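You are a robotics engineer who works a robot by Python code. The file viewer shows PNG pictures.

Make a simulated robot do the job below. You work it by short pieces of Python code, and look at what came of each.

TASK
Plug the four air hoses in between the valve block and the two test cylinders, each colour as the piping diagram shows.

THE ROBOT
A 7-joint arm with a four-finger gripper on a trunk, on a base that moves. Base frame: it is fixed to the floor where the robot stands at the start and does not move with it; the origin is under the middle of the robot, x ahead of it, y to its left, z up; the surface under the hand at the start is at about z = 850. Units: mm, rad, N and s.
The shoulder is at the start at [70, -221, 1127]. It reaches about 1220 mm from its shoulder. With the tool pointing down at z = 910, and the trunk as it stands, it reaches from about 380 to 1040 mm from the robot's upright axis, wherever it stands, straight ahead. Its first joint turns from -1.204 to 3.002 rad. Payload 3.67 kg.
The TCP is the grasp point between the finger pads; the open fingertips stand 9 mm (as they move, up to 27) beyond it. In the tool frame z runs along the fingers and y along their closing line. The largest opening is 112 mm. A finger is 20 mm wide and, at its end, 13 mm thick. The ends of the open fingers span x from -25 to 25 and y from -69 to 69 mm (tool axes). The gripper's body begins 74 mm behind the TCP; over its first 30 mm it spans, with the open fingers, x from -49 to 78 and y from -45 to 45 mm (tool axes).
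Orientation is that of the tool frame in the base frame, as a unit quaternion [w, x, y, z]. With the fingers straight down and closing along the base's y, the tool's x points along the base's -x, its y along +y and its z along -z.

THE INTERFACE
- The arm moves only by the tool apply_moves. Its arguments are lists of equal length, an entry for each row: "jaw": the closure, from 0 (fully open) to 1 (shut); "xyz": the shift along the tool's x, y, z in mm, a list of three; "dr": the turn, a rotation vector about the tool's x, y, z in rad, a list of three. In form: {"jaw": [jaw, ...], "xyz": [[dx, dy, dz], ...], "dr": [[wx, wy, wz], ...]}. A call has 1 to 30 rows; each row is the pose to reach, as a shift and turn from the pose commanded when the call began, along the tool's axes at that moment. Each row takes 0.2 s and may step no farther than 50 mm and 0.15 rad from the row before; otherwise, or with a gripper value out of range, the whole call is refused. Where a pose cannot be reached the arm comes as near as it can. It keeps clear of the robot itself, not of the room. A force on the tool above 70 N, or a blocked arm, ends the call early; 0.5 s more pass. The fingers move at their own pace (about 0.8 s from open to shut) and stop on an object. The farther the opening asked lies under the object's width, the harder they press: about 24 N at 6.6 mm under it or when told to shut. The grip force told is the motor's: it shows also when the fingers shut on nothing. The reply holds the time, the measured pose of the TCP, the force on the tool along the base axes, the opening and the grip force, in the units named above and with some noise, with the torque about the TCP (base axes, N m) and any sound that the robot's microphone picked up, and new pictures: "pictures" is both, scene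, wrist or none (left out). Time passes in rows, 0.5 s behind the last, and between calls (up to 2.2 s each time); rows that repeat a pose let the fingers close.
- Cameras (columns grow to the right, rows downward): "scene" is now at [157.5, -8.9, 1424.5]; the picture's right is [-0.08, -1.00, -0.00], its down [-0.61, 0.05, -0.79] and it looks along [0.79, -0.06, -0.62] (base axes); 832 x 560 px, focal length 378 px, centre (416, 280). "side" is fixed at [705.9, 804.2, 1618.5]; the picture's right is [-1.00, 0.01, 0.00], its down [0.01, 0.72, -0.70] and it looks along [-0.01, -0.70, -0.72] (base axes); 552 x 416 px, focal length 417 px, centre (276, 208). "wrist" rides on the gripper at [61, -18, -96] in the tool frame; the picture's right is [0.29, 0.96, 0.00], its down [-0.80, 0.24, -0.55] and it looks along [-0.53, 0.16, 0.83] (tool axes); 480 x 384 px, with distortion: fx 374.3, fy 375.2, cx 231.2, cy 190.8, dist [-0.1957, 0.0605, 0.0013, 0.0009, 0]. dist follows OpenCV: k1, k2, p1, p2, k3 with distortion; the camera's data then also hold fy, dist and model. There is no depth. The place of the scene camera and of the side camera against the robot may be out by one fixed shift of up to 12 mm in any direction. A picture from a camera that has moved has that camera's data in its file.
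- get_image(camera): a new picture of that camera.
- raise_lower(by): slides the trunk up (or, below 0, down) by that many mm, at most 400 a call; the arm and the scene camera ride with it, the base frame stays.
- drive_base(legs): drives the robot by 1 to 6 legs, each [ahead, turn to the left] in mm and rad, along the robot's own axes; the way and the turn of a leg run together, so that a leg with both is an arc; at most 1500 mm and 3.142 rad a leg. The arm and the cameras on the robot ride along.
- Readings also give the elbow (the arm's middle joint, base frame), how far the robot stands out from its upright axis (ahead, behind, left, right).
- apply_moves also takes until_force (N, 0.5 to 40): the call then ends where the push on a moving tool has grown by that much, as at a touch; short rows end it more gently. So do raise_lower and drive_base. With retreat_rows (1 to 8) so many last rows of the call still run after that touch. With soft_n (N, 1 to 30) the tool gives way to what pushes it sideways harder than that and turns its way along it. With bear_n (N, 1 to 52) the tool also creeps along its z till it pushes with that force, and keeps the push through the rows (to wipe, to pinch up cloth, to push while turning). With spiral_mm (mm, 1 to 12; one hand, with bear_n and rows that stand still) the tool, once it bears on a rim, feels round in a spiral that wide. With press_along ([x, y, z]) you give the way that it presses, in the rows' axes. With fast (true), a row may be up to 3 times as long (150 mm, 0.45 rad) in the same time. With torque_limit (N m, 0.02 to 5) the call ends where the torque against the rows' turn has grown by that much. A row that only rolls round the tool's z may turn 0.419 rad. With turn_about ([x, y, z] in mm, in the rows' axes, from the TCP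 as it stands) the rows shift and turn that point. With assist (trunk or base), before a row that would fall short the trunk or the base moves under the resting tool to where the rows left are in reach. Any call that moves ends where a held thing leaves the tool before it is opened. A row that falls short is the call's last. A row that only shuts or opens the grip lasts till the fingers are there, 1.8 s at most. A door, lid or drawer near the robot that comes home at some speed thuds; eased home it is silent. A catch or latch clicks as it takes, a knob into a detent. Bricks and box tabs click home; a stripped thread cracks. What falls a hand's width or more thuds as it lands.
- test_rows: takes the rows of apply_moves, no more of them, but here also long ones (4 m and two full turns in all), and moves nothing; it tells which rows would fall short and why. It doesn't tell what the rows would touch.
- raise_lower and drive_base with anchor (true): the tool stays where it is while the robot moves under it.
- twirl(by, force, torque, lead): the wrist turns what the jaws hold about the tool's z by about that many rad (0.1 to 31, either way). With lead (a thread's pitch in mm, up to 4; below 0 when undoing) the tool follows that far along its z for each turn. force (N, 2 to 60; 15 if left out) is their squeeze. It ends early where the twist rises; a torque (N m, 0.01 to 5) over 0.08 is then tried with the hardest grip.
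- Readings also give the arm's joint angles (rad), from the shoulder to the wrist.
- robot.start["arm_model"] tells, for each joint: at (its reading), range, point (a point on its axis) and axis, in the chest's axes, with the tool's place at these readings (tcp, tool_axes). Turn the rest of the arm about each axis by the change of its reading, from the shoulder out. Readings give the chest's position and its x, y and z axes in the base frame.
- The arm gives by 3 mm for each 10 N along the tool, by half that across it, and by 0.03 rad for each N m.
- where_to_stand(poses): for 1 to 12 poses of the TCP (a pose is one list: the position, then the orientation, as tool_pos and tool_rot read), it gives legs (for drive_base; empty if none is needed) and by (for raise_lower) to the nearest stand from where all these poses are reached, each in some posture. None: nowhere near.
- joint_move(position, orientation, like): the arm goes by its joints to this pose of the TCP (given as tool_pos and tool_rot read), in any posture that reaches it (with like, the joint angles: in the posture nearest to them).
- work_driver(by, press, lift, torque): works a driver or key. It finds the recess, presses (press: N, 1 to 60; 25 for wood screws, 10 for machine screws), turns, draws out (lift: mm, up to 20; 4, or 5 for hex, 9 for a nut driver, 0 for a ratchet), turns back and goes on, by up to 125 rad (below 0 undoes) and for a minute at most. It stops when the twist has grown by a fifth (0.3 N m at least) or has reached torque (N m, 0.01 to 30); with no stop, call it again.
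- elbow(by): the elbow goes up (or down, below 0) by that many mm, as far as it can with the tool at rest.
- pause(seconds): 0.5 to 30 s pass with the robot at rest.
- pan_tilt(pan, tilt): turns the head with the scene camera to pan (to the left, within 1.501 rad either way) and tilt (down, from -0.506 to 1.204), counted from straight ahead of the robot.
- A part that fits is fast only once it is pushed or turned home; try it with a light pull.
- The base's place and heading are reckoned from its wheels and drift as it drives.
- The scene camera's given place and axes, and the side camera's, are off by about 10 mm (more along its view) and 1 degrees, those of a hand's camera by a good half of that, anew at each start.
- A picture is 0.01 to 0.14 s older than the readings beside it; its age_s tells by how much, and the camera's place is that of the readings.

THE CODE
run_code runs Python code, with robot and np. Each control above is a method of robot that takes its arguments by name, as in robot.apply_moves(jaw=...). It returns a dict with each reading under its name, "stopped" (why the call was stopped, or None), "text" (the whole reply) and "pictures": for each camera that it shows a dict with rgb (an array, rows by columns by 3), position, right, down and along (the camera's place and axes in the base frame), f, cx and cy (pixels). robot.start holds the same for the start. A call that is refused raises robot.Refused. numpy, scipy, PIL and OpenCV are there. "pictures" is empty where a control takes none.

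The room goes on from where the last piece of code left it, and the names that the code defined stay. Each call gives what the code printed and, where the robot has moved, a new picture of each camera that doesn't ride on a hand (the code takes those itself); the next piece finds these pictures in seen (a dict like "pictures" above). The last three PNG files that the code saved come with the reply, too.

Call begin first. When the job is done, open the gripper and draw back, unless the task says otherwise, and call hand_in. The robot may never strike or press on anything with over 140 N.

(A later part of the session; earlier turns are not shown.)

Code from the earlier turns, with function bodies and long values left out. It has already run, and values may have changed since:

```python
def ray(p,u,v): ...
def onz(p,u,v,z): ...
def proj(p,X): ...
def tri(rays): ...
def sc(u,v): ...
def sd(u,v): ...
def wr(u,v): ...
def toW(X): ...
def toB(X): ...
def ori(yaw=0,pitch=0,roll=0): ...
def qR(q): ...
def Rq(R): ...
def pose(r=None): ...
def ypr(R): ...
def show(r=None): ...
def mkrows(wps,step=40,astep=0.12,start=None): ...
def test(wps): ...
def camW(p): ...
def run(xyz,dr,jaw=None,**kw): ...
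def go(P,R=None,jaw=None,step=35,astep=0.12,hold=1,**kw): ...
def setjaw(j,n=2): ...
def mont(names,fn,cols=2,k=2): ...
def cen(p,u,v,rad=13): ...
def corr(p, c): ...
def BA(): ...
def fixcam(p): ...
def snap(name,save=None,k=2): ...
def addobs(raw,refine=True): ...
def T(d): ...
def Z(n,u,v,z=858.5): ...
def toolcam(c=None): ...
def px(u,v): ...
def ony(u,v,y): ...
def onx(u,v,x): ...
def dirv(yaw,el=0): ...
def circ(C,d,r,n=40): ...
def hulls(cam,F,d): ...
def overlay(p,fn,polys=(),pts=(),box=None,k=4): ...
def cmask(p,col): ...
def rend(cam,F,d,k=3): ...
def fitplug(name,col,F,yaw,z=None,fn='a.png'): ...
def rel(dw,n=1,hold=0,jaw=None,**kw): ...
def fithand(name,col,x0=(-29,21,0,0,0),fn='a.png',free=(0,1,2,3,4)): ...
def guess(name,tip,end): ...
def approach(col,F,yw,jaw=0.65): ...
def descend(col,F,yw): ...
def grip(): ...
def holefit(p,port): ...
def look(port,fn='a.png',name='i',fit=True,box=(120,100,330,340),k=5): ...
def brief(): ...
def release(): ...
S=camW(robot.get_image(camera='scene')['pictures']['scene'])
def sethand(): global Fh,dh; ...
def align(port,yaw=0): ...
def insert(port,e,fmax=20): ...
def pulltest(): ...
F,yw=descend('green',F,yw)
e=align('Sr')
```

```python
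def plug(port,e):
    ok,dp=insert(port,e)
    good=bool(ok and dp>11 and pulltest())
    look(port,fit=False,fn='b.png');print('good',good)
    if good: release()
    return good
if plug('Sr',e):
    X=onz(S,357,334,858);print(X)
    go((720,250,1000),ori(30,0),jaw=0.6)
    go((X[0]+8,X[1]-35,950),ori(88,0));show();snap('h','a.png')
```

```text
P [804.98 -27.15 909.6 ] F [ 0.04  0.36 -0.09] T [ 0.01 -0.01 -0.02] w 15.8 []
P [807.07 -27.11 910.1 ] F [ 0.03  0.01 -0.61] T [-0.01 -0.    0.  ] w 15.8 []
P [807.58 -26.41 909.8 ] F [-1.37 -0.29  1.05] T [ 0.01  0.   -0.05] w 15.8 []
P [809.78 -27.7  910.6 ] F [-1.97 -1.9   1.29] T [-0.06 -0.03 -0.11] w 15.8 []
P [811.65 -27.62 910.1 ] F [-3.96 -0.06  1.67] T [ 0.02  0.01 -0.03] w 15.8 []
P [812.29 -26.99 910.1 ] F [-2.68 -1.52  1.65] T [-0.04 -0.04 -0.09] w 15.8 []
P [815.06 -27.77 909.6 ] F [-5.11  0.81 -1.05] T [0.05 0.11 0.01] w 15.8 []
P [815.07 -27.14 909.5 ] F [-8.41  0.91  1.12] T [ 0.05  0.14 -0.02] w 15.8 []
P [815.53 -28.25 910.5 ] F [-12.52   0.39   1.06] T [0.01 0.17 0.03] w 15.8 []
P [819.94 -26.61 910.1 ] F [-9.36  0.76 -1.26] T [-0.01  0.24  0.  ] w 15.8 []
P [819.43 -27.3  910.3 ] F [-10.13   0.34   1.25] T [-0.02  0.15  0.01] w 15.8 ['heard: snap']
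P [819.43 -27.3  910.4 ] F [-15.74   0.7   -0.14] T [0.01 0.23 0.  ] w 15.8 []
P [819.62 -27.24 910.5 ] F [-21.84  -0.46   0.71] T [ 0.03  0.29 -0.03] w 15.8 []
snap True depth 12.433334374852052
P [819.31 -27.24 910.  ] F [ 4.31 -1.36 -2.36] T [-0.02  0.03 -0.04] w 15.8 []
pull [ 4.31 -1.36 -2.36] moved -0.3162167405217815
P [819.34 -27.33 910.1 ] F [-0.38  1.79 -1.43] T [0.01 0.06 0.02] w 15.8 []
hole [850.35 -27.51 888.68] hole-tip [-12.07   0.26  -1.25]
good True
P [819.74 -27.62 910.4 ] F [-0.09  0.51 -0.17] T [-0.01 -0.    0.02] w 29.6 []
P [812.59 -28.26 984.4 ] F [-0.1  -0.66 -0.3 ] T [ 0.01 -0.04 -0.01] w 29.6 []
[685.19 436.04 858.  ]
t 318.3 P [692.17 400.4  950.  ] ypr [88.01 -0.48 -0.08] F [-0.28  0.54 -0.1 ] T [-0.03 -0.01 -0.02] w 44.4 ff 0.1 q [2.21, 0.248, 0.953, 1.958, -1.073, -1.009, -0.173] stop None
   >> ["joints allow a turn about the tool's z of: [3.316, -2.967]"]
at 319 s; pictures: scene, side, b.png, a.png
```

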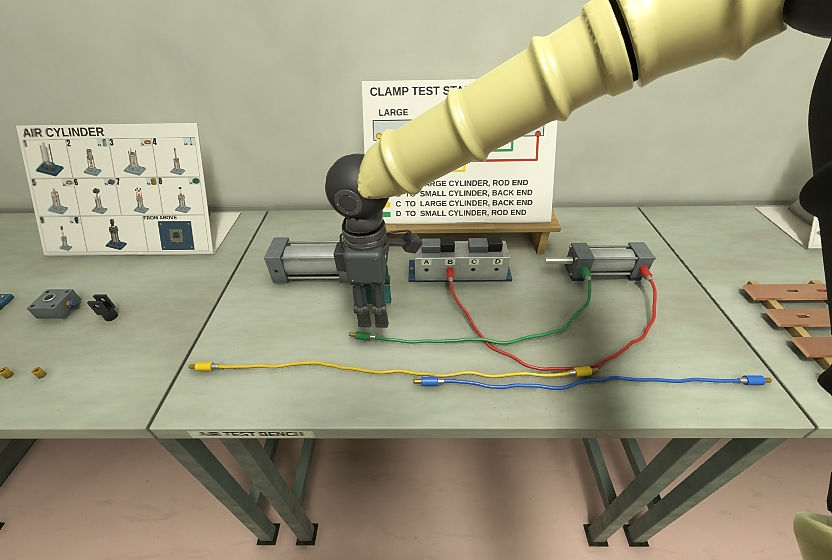

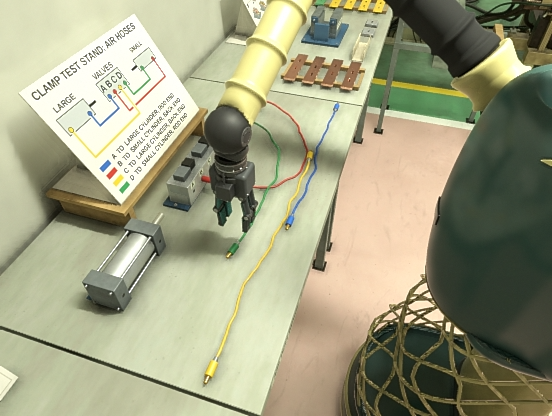

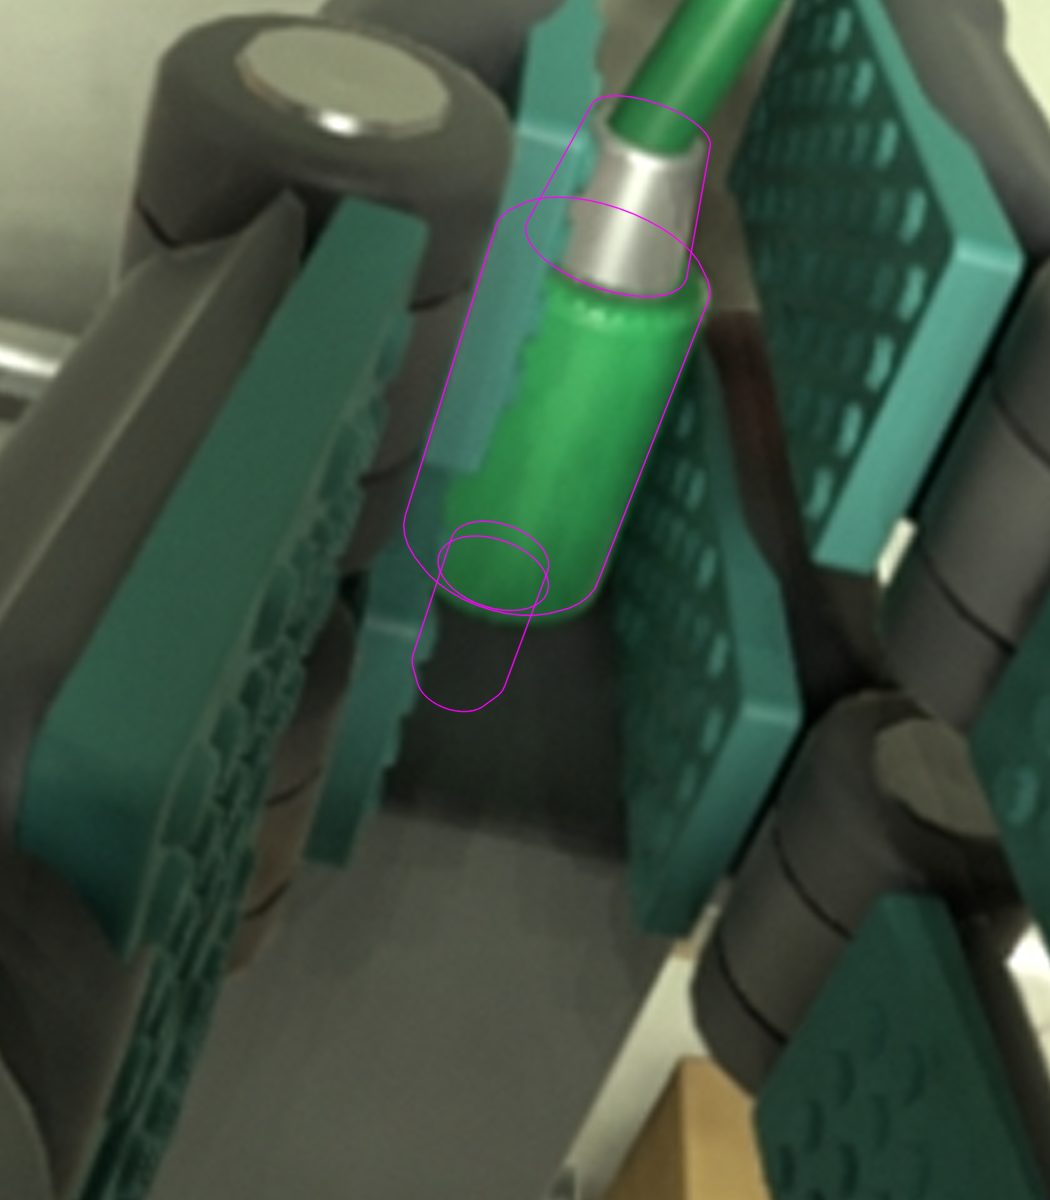

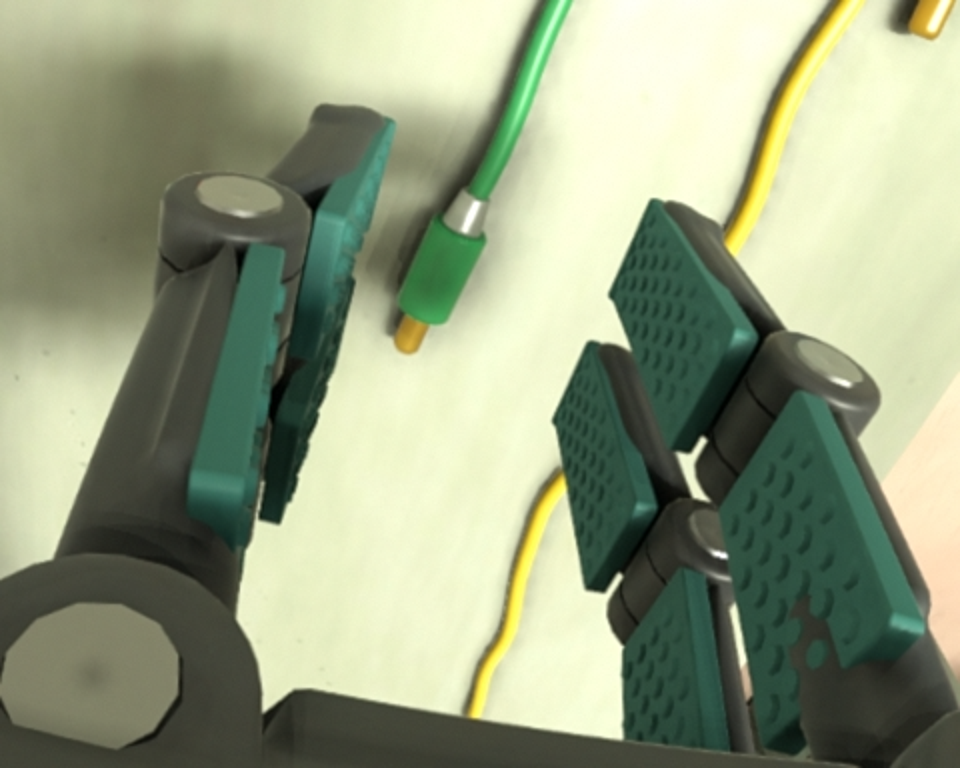

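```python
F,yw=guess('h',(404,353),(478,195));F,yw=fitplug('h','green',F,yw)
F,yw=approach('green',F,yw)
F,yw=descend('green',F,yw)
sethand();grip()
rel((0,-6,55),n=5,hold=1)
go((745,300,960),ori(45,0),step=12,astep=0.07)
go((780,170,945),ori(5,0),step=12,astep=0.07)
e=align('D')
```

```text
len 53.41267688703326
fit h [697.81 443.13 858.5 ] 81.51917147981769 in tool [-43.25  -3.64  91.04]
fit h [698.33 444.38 858.5 ] 81.28019450645283 in tool [-28.39   0.27  41.34]
t 323.9 P [693.01 417.28 877.3 ] ypr [81.14 -0.22 -0.14] F [ 0.22 -0.35  0.4 ] T [ 0.04 -0.04  0.  ] w 39.9 ff 0.1 q [2.135, 0.175, 0.89, 1.939, -1.148, -0.908, 0.003] stop stopped in row 10: the force on the tool changed by as much as was asked; the commanded pose now lies on the row's line, as far along as the tool got
   >> ["joints allow a turn about the tool's z of: [3.142, -3.142]", "stopped in row 10: the force on the tool changed by as much as was asked; the commanded pose now lies on the row's line, as far along as the tool got"]
fit h2 [698.48 444.18 858.5 ] 81.46249716256068 in tool [-28.19  -0.73  19.87]
t 326.6 P [693.67 417.18 878.2 ] ypr [81.14 -0.22 -0.14] F [ 0.41 -0.6   0.1 ] T [-0.01 -0.01 -0.01] w 15.6 ff 23.9 q [2.135, 0.175, 0.89, 1.941, -1.148, -0.908, 0.003] stop None
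   >> ['mean force: [0.16, -0.22, 0.42]', "joints allow a turn about the tool's z of: [3.142, -3.142]"]
t 335.8 P [785.89 156.3  908.1 ] ypr [-0.23 -0.02  0.11] F [ 0.41  0.03 -0.9 ] T [ 0.02  0.01 -0.04] w 15.6 ff 23.7 q [2.337, 0.44, 0.506, 1.916, -0.958, -0.834, 0.853] stop None
   >> ["joints allow a turn about the tool's z of: [3.142, -4.014]"]
hole [849.93 157.64 890.03] hole-tip [20.85  1.56  1.64]
hole [849.93 157.52 890.81] hole-tip [11.88 -0.42  0.42]
at 340 s; pictures: scene, side, b.png, a.png
```

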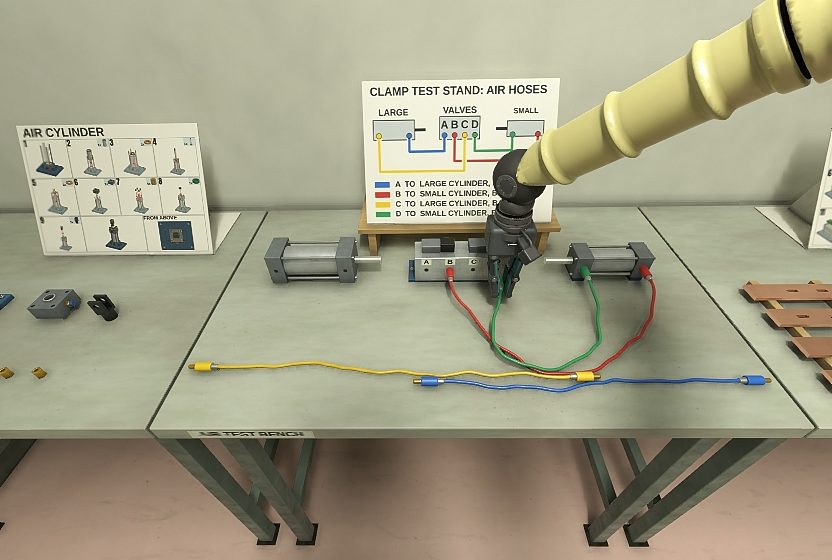

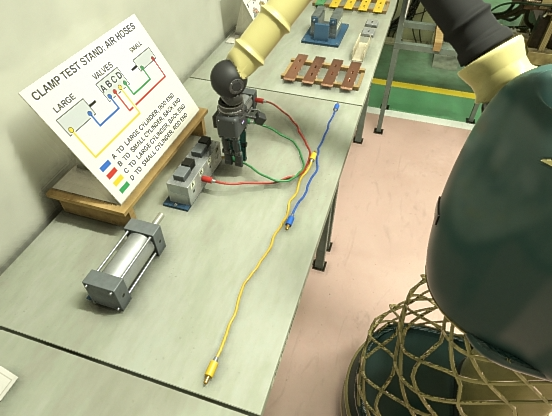

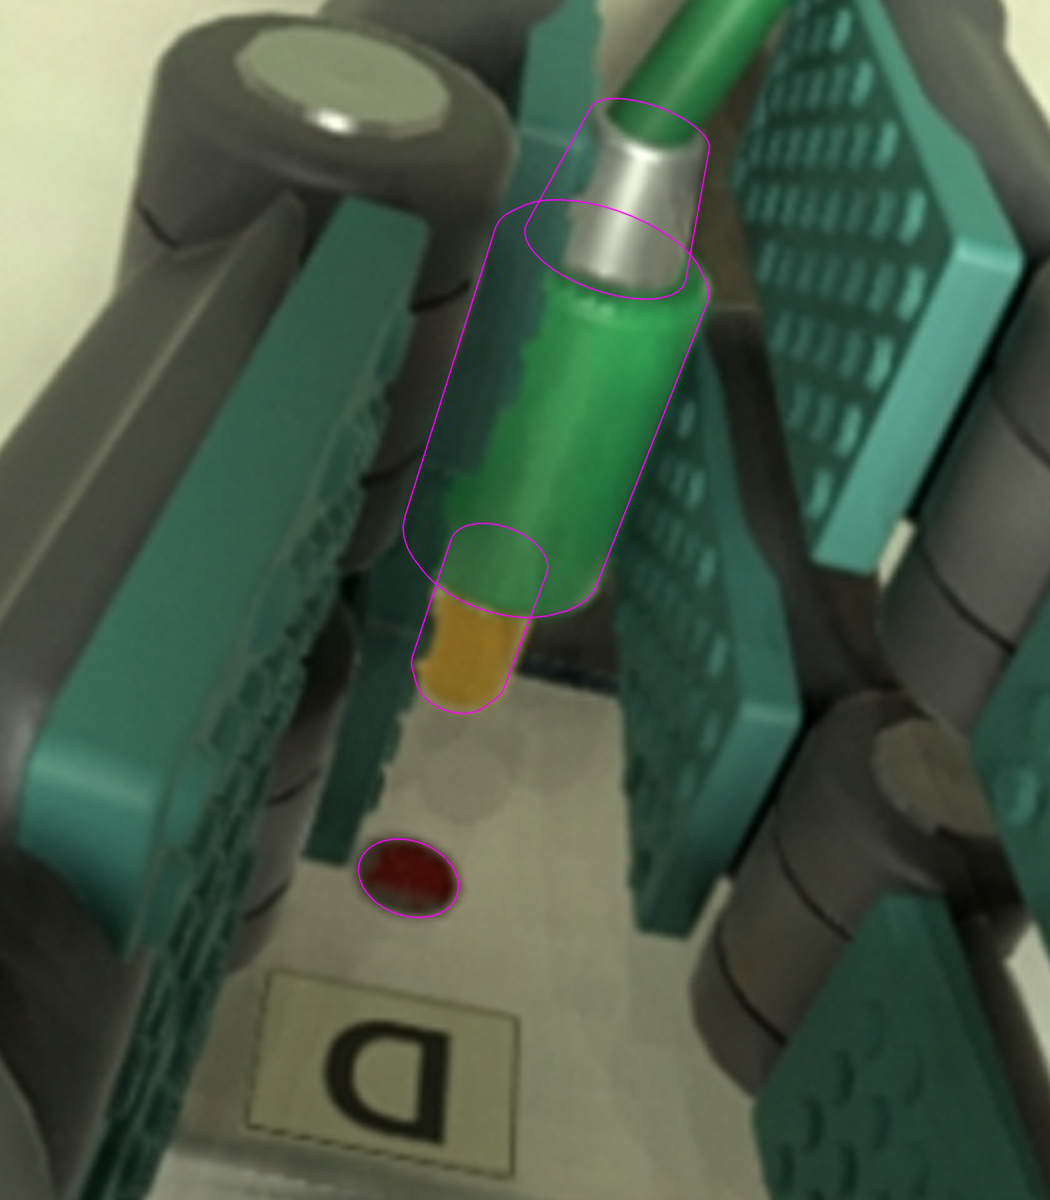

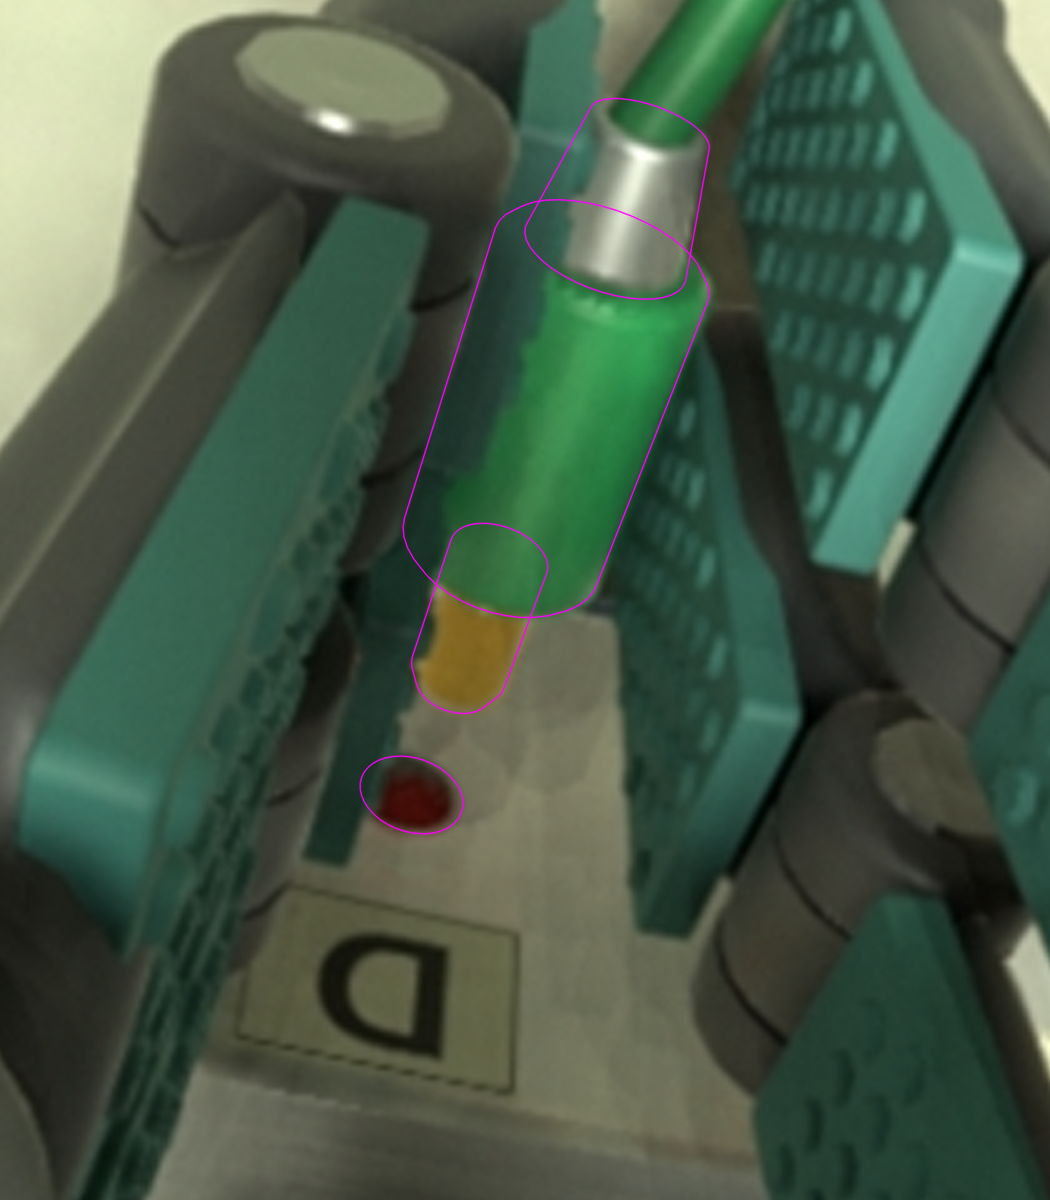

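```python
if plug('D',e):
    go((720,400,1000),ori(30,0),jaw=0.6)
    go((622,665,950),ori(90,0));show();snap('h','a.png')
```

```text
P [802.19 157.59 909.8 ] F [ 0.01  0.38 -0.06] T [-0.03 -0.02  0.  ] w 15.6 []
P [804.92 158.58 910.  ] F [ 0.15  0.53 -0.07] T [ 0.05  0.02 -0.04] w 15.6 []
P [806.75 157.8  911.7 ] F [-0.14 -0.16 -0.42] T [-0.   -0.03  0.01] w 15.6 []
P [808.35 156.75 910.7 ] F [-0.03  0.41 -0.24] T [ 0.02 -0.   -0.05] w 15.6 []
P [809.84 157.33 909.9 ] F [-0.97 -0.18 -1.61] T [0.   0.12 0.  ] w 15.6 []
P [810.89 157.67 909.9 ] F [-3.86 -1.62 -1.52] T [-0.05  0.12 -0.06] w 15.6 []
P [812.88 157.06 909.5 ] F [-3.21  0.4  -2.14] T [-0.01  0.15  0.  ] w 15.6 []
P [815.03 157.23 909.4 ] F [-4.67  0.64 -1.18] T [-0.    0.14 -0.01] w 15.6 []
P [816.1  157.47 911.1 ] F [-8.79  0.97 -0.29] T [0.02 0.16 0.05] w 15.6 []
P [818.45 158.34 910.  ] F [-12.04   1.02  -0.05] T [-0.01  0.2   0.  ] w 15.6 []
P [819.2 157.  910.1] F [-10.03   0.51  -0.17] T [-0.02  0.16  0.05] w 15.6 []
P [820.73 158.13 909.8 ] F [-9.83  0.55  2.04] T [ 0.01  0.14 -0.02] w 15.6 ['heard: snap']
P [821.14 158.16 910.  ] F [-15.74   0.25   0.63] T [ 0.    0.18 -0.01] w 15.6 []
P [821.23 158.19 910.  ] F [-22.2    0.17   1.24] T [-0.01  0.32 -0.02] w 15.6 []
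snap True depth 14.690020108978729
P [820.85 158.06 909.5 ] F [ 4.53  0.83 -0.61] T [-0.02 -0.04  0.06] w 15.6 []
pull [ 4.53  0.83 -0.61] moved -0.38051634721489336
P [820.95 158.09 909.5 ] F [-0.48  1.4   0.74] T [ 0.03 -0.01  0.05] w 15.6 []
hole [849.93 156.18 889.5 ] hole-tip [-14.4   -1.49  -0.1 ]
good True
P [821.98 156.85 909.4 ] F [-0.24  0.26  0.2 ] T [-0.01  0.02  0.03] w 29.4 []
P [812.75 157.44 985.7 ] F [ 0.57 -0.13 -0.7 ] T [ 0.02 -0.    0.  ] w 29.4 []
t 371.8 P [623.16 663.96 949.  ] ypr [90.14 -0.36 -0.3 ] F [-0.63  0.64 -0.5 ] T [-0.02  0.04  0.01] w 44.3 ff 0.0 q [2.129, -0.19, 1.15, 1.644, -0.99, -1.08, -0.007] stop None
   >> ["joints allow a turn about the tool's z of: [1.396, -3.142]"]
at 372 s; pictures: scene, side, b.png, a.png
```

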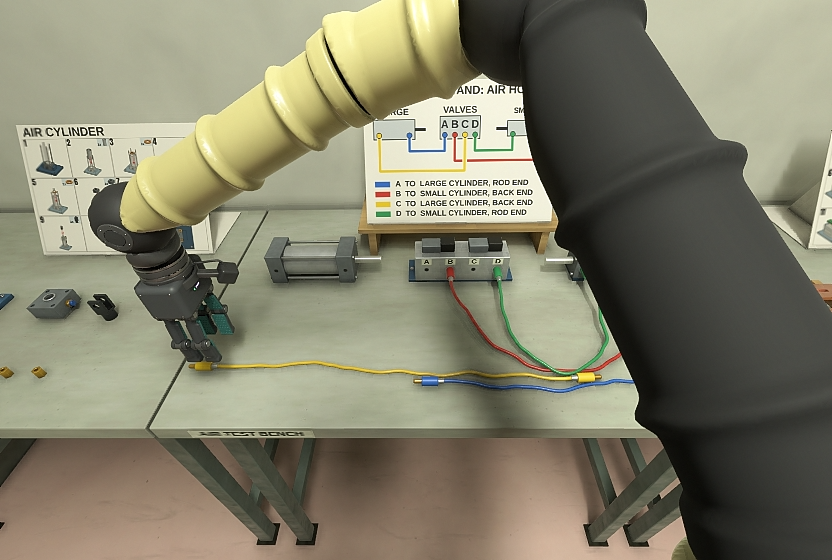

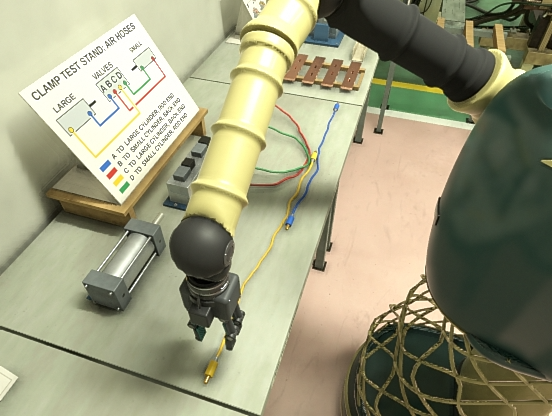

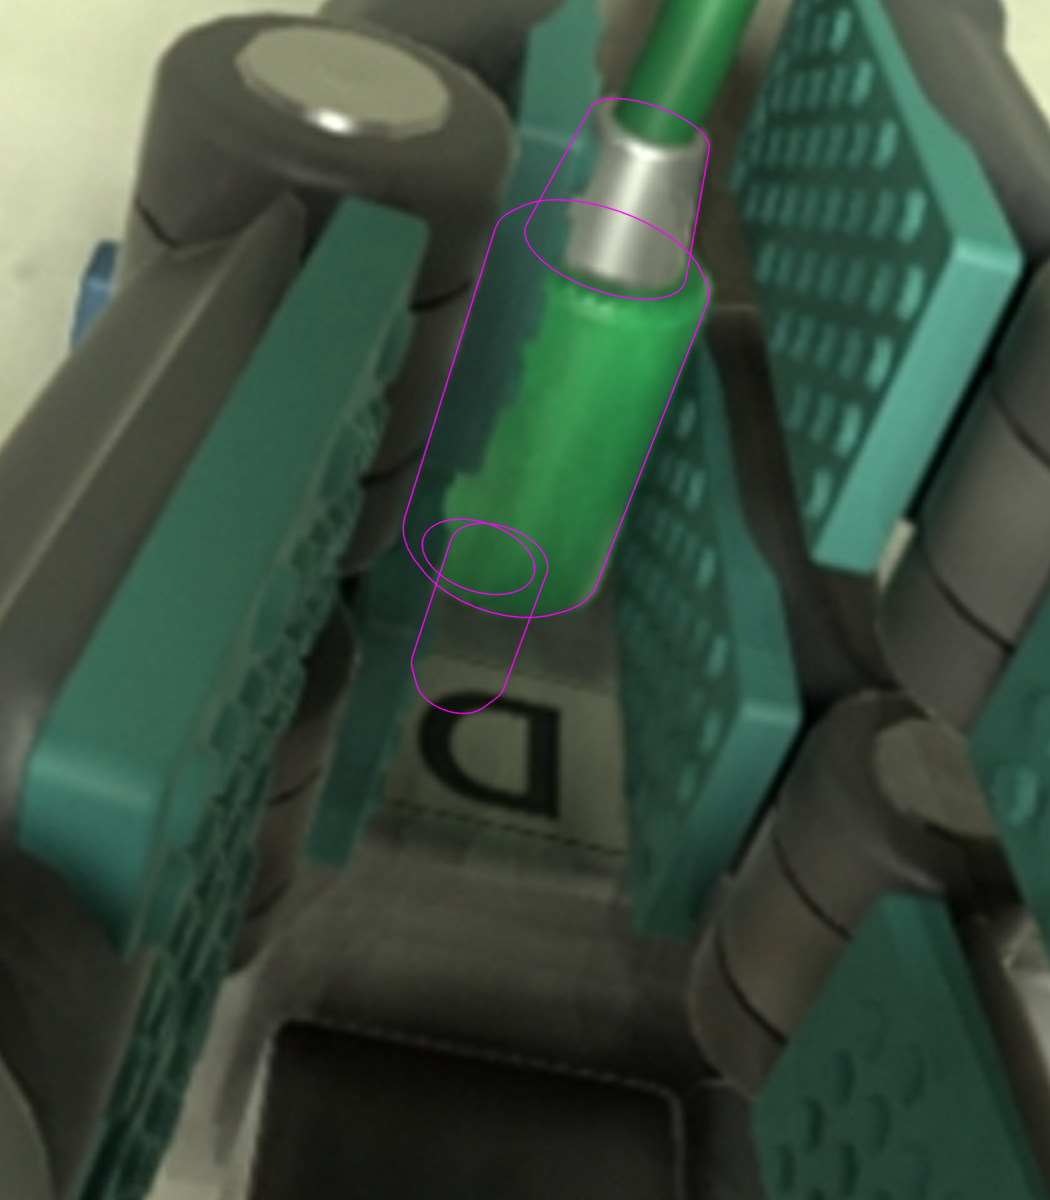

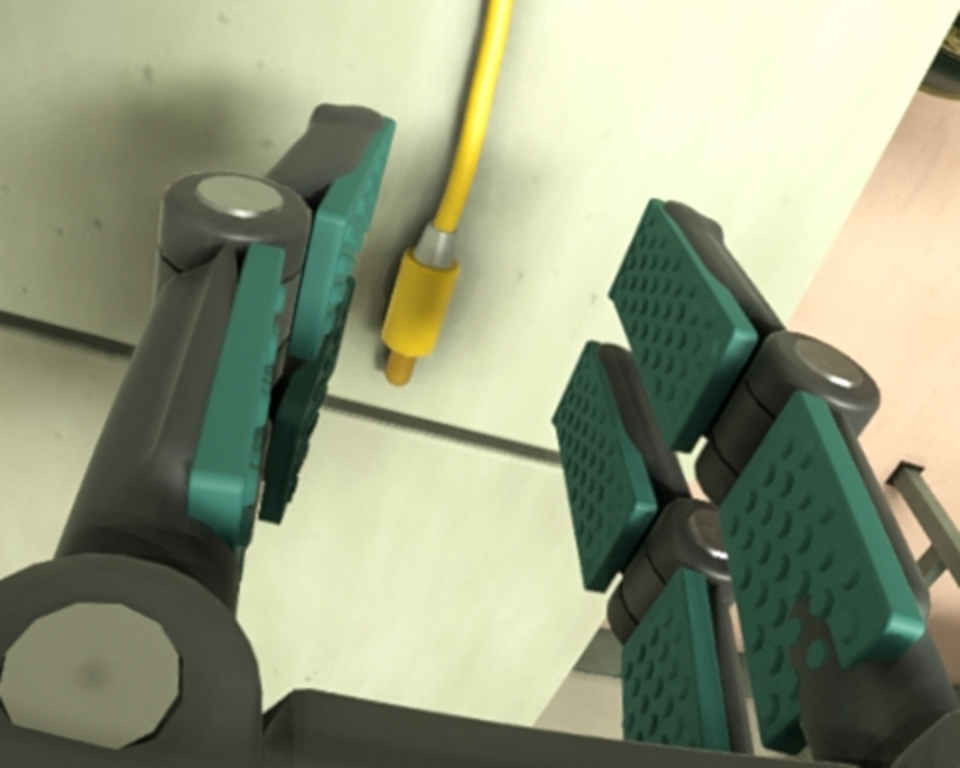

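```python
F,yw=guess('h',(396,386),(444,228));F,yw=fitplug('h','yellow',F,yw)
F,yw=approach('yellow',F,yw)
F,yw=descend('yellow',F,yw)
sethand();grip()
rel((0,0,14),n=2,hold=1)
print(test([((690,785,892),ori(80))]))
go((690,780,892),ori(80,0),step=10,until_force=5);show()
```

```text
len 53.27627455471318
fit h [628.89 718.06 858.5 ] 90.10971673166219 in tool [-54.18  -5.53  90.09]
fit h [628.98 719.67 858.5 ] 89.83065151604012 in tool [-27.74   0.9   42.03]
t 377.5 P [627.49 690.17 877.6 ] ypr [89.98  0.11  0.35] F [-1.01  0.51 -0.4 ] T [-0.04 -0.   -0.01] w 39.7 ff 0.1 q [2.044, -0.271, 1.08, 1.576, -1.026, -1.012, -0.003] stop stopped in row 11: the force on the tool changed by as much as was asked; the commanded pose now lies on the row's line, as far along as the tool got
   >> ["joints allow a turn about the tool's z of: [1.047, -3.142]", "stopped in row 11: the force on the tool changed by as much as was asked; the commanded pose now lies on the row's line, as far along as the tool got"]
fit h2 [628.74 719.41 857.7 ] 89.80839608712859 in tool [-28.77  -0.1   20.1 ]
t 380.7 P [628.63 690.54 877.3 ] ypr [90.14  0.27  0.37] F [-0.61 -0.72  0.  ] T [0.01 0.01 0.05] w 16.1 ff 23.4 q [2.044, -0.269, 1.082, 1.576, -1.025, -1.011, -0.003] stop None
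   >> ['mean force: [0.03, -0.13, 0.43]', "joints allow a turn about the tool's z of: [1.047, -3.142]"]
every row is in reach
t 386.9 P [689.65 779.9  891.3 ] ypr [79.55 -0.26  0.02] F [ 0.13 -0.06 -0.5 ] T [ 0.01 -0.01 -0.02] w 16.1 ff 24.3 q [1.934, -0.408, 1.121, 1.204, -1.005, -1.185, 0.03] stop None
   >> ["joints allow a turn about the tool's z of: [2.967, -3.142]"]
at 387 s; pictures: scene, side, b.png, a.png
```

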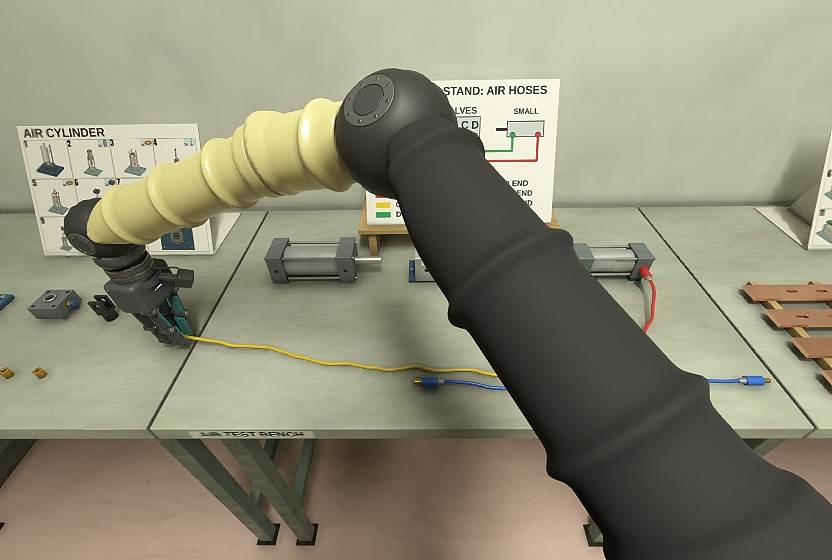

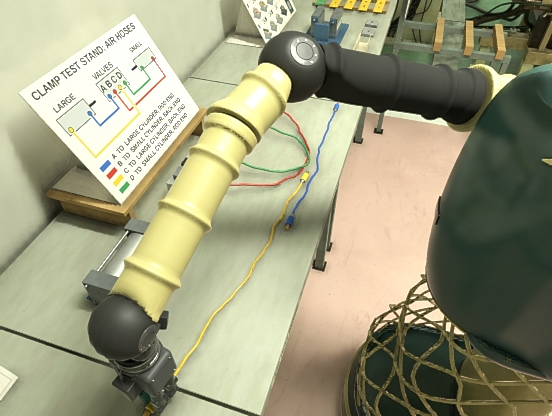

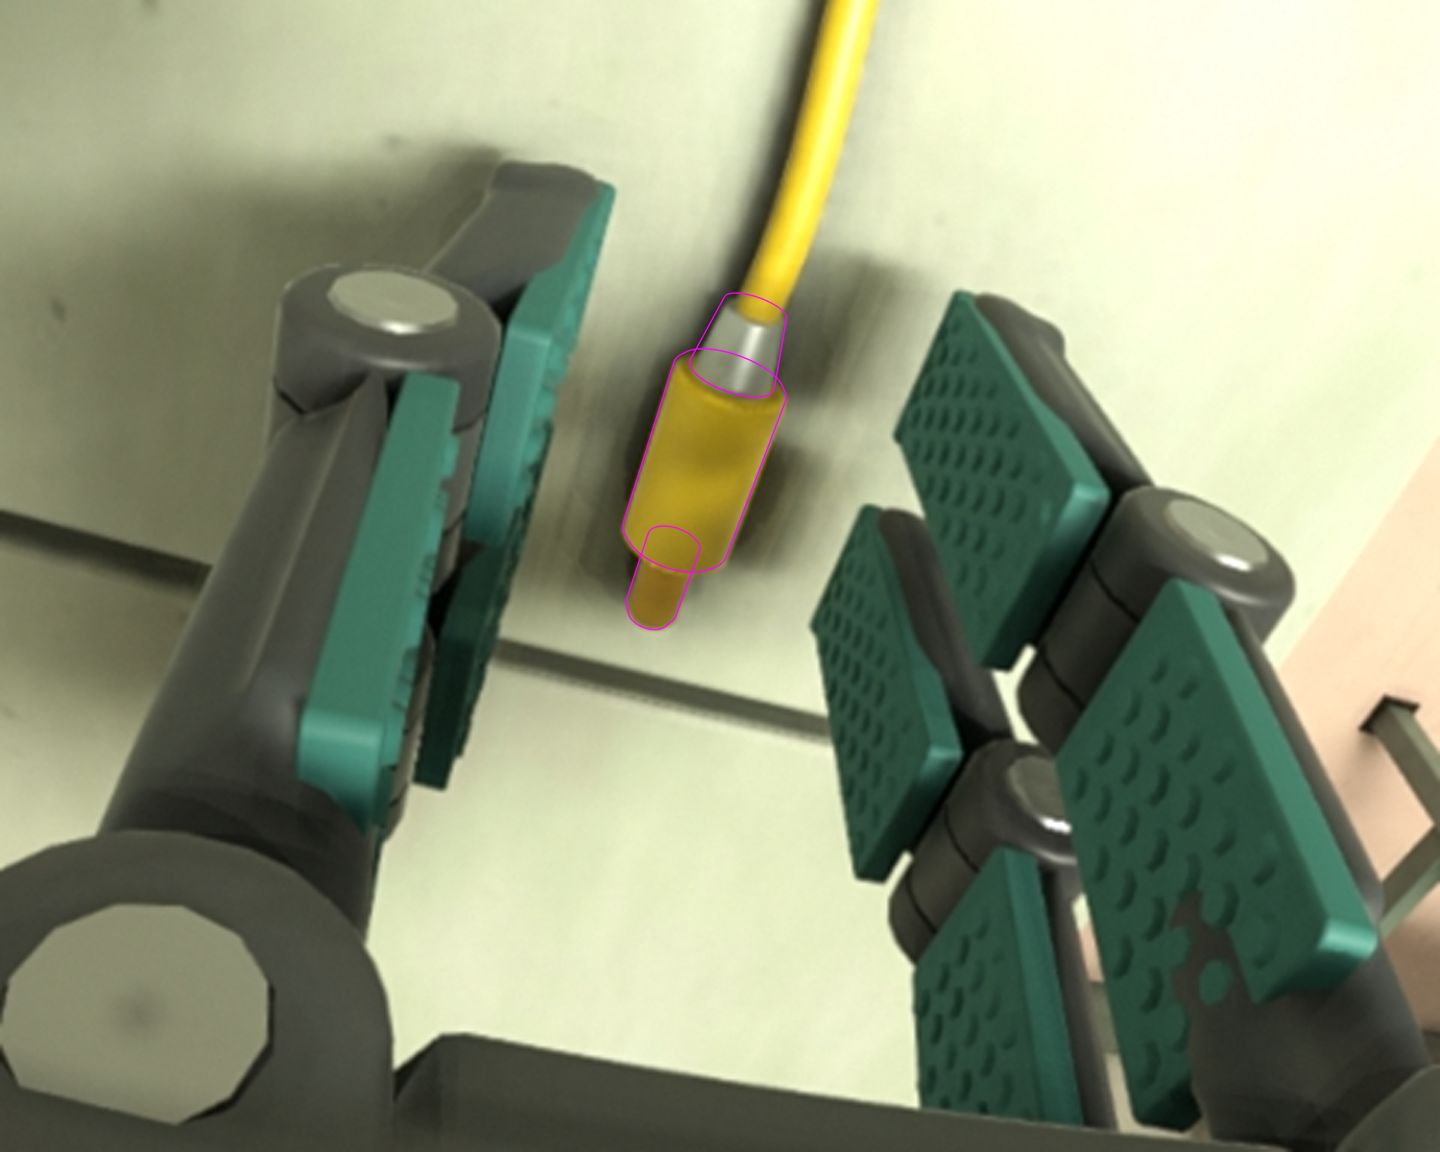

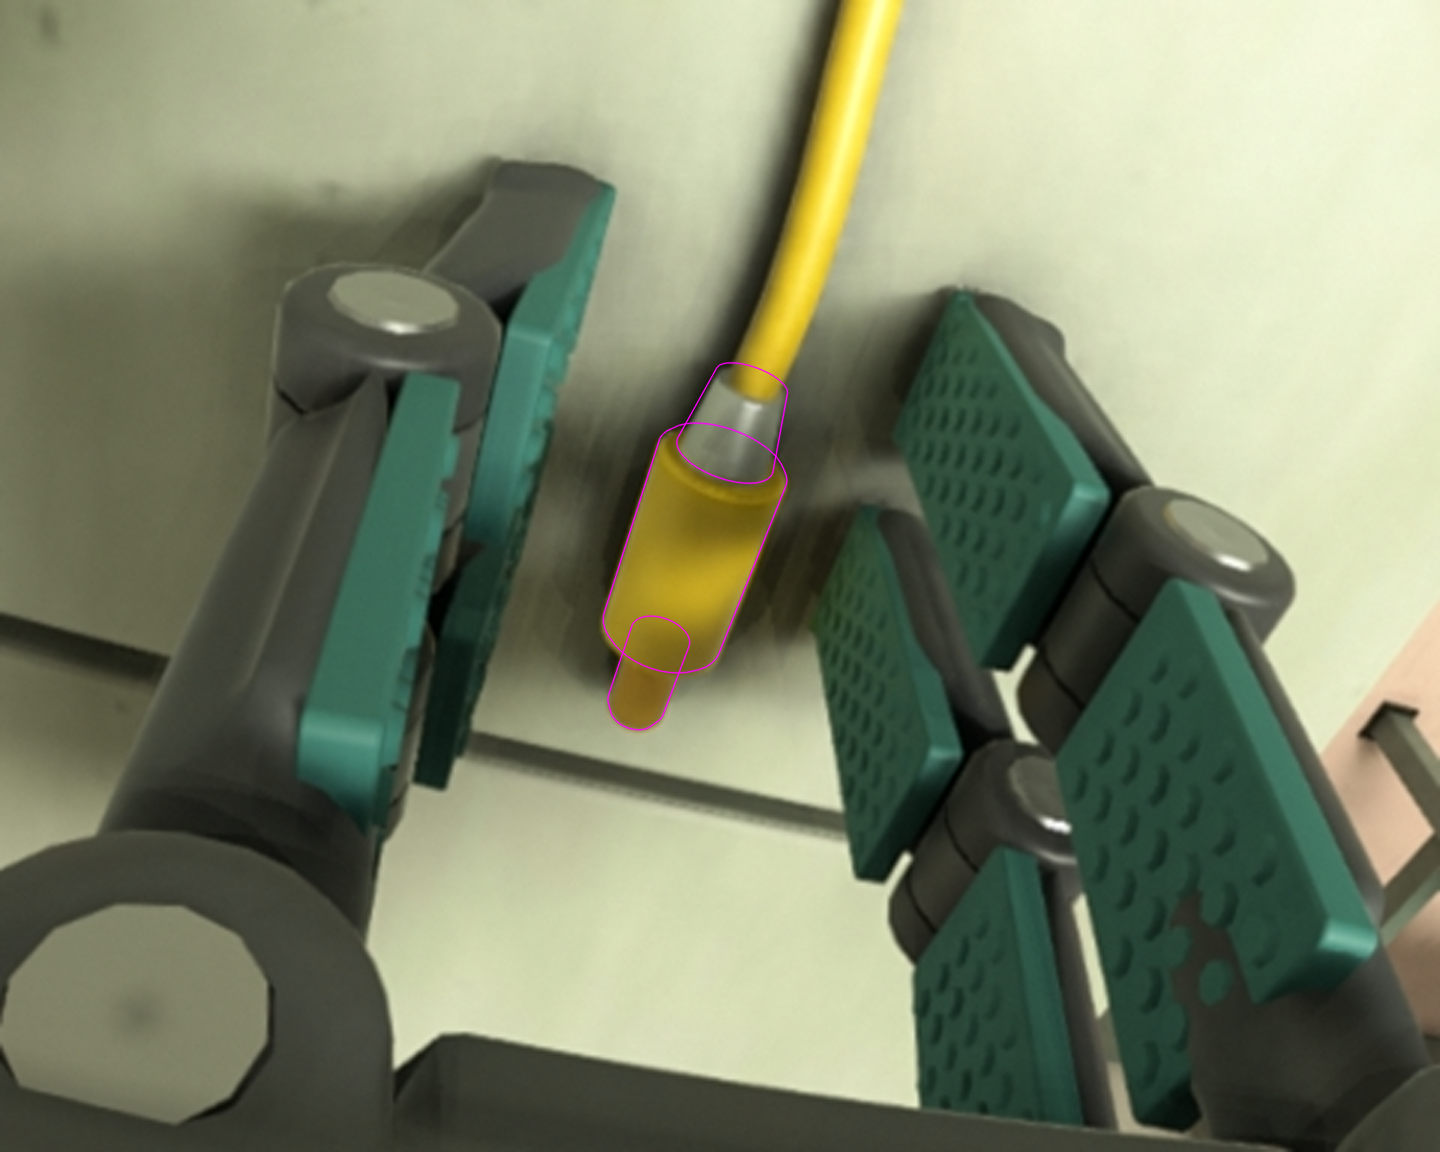

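```python
go((745,735,935),ori(45,0),step=10,astep=0.06)
go((780,650,925),ori(8,0),step=10,astep=0.06)
e=align('Lb')
```

```text
t 393.2 P [784.91 633.54 908.2 ] ypr [-0.1 -0.   0. ] F [-0.32 -0.63 -1.3 ] T [-0.02  0.03 -0.04] w 16.1 ff 23.6 q [2.094, -0.237, 0.887, 1.356, -0.775, -1.025, 1.171] stop None
   >> ["joints allow a turn about the tool's z of: [1.047, -4.363]"]
hole [849.38 632.47 891.39] hole-tip [20.62 -0.71  2.99]
hole [849.38 632.13 891.93] hole-tip [12.69  0.37 -0.27]
at 395 s; pictures: scene, side, b.png, a.png
```

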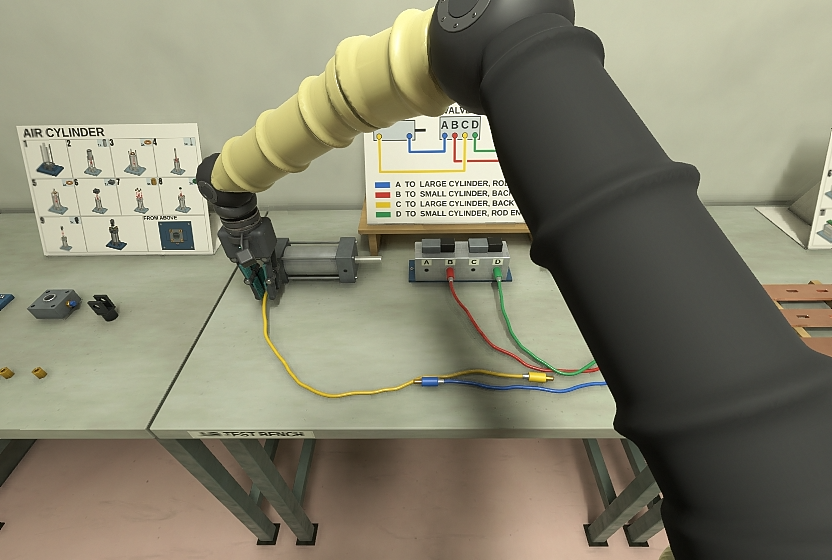

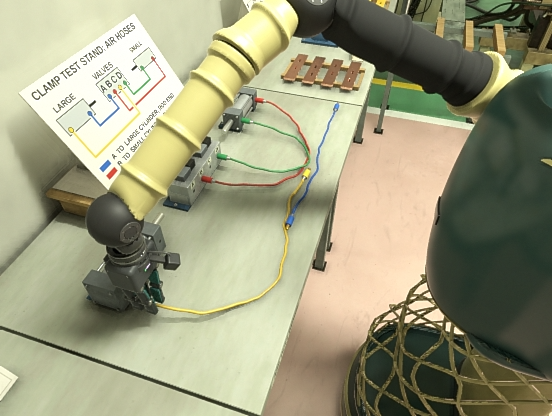

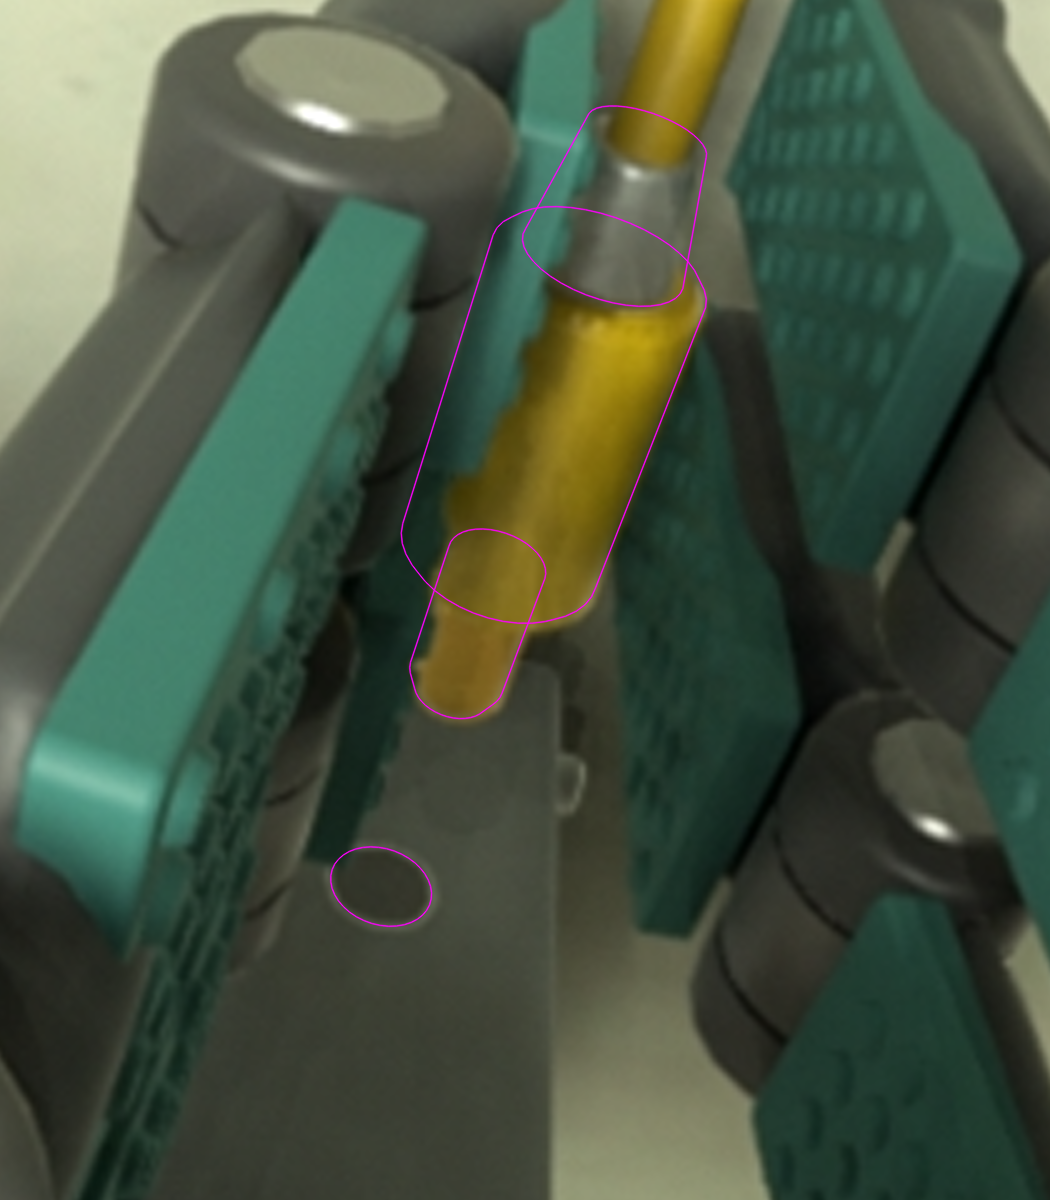

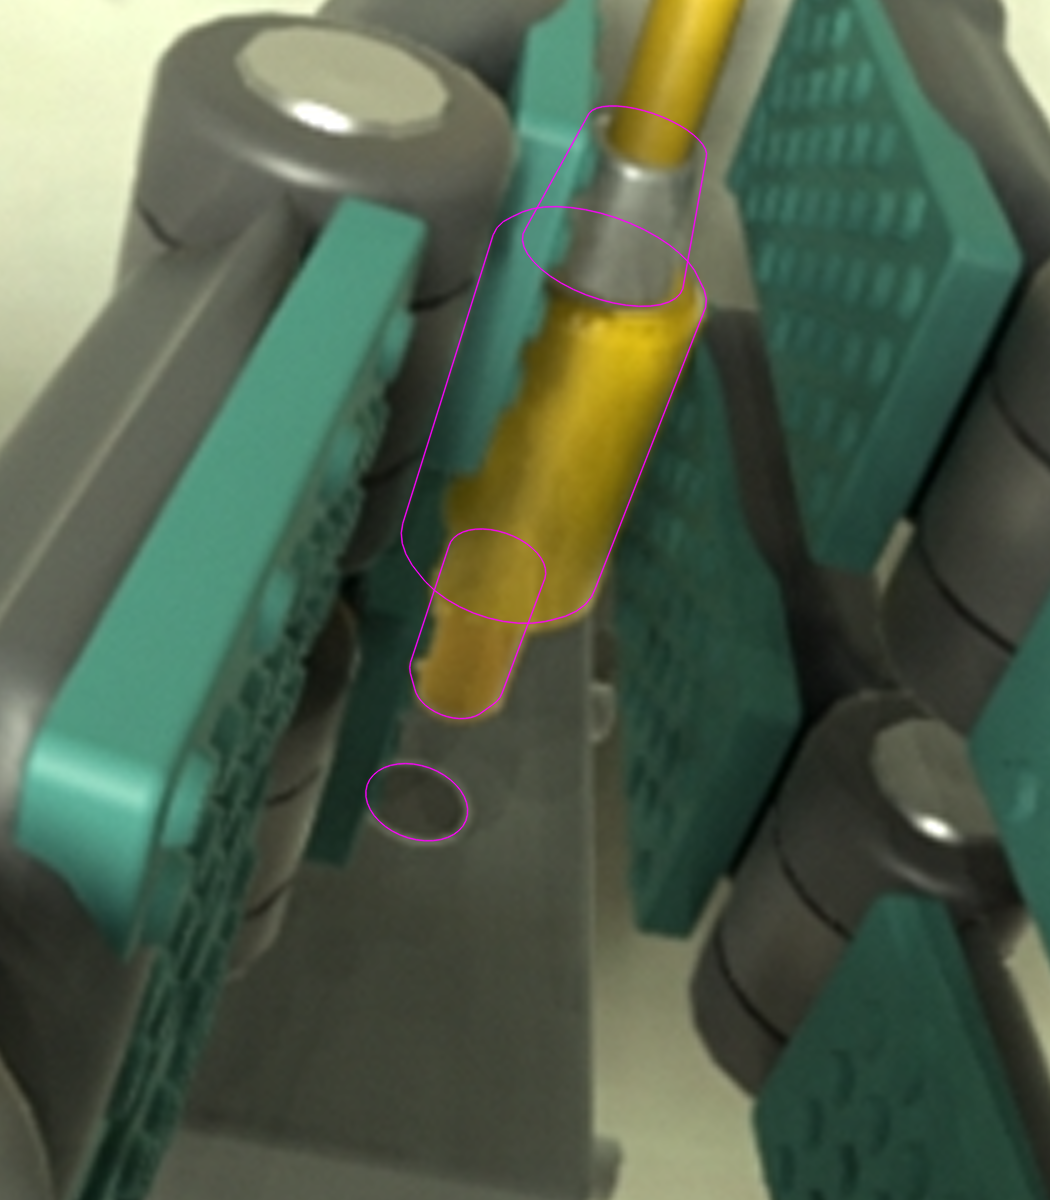

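```python
if plug('Lb',e):
    go((680,400,1000),ori(-20,0),jaw=0.3)
    go((605,175,960),ori(-90,0));show();snap('h','a.png')
```

```text
P [801.69 632.04 911.8 ] F [-0.    0.18 -0.48] T [-0.05  0.   -0.01] w 16.1 []
P [804.74 632.71 910.9 ] F [ 0.03 -0.05 -0.19] T [ 0.01 -0.04 -0.03] w 16.1 []
P [806.16 633.18 911.8 ] F [ 0.29 -0.18 -0.23] T [ 0.01  0.   -0.03] w 16.1 []
P [807.3 632.6 911.4] F [-0.98  0.11 -1.2 ] T [-0.01  0.07  0.02] w 16.1 []
P [810.77 632.25 910.3 ] F [-2.66 -0.76 -2.99] T [-0.    0.23  0.  ] w 16.1 []
P [811.   632.85 909.6 ] F [-2.93 -0.59 -2.82] T [-0.03  0.15 -0.05] w 16.1 []
P [813.46 632.71 909.3 ] F [-3.15 -0.82 -2.44] T [-0.04  0.15  0.  ] w 16.1 []
P [814.83 633.67 910.1 ] F [-4.84 -0.8  -0.3 ] T [-0.01  0.11 -0.03] w 16.1 []
P [816.84 632.01 909.4 ] F [-8.13 -1.3  -0.01] T [-0.04  0.19 -0.02] w 16.1 []
P [817.57 632.04 910.7 ] F [-11.27  -1.58   0.14] T [-0.04  0.25 -0.06] w 16.1 []
P [820.17 633.09 910.6 ] F [-10.16  -1.44  -0.88] T [-0.05  0.14 -0.09] w 16.1 []
P [820.79 631.82 911.4 ] F [-10.28   0.39  -0.53] T [0.03 0.18 0.05] w 16.1 ['heard: snap']
P [821.49 631.63 910.2 ] F [-13.33   0.21  -0.13] T [0.01 0.25 0.02] w 16.1 []
P [821.68 631.69 910.4 ] F [-20.55  -1.55   0.05] T [ 0.    0.28 -0.04] w 16.1 []
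snap True depth 16.271990462905933
P [821.33 631.47 909.8 ] F [ 4.28  3.7  -1.05] T [ 0.05 -0.04  0.11] w 16.1 []
pull [ 4.28  3.7  -1.05] moved -0.349686867104424
P [821.42 631.5  909.9 ] F [ 1.68  2.98 -2.73] T [0.03 0.02 0.1 ] w 16.1 []
hole [849.38 632.1  889.89] hole-tip [-16.06   0.84  -0.09]
good True
P [821.71 631.59 909.8 ] F [-0.13 -0.03 -0.43] T [-0.01 -0.03  0.  ] w 29.6 []
P [812.86 631.98 984.1 ] F [ 0.09 -0.29 -0.3 ] T [-0.01  0.02 -0.02] w 29.6 []
t 427.6 P [603.57 177.52 960.2 ] ypr [-89.86  -0.05   0.32] F [ 0.5  -0.57  0.  ] T [-0.01 -0.03  0.  ] w 78.2 ff 0.0 q [2.737, 0.161, 0.274, 2.335, -0.541, -0.506, 2.246] stop None
   >> ["joints allow a turn about the tool's z of: [1.745, -5.934]"]
at 428 s; pictures: scene, side, b.png, a.png
```

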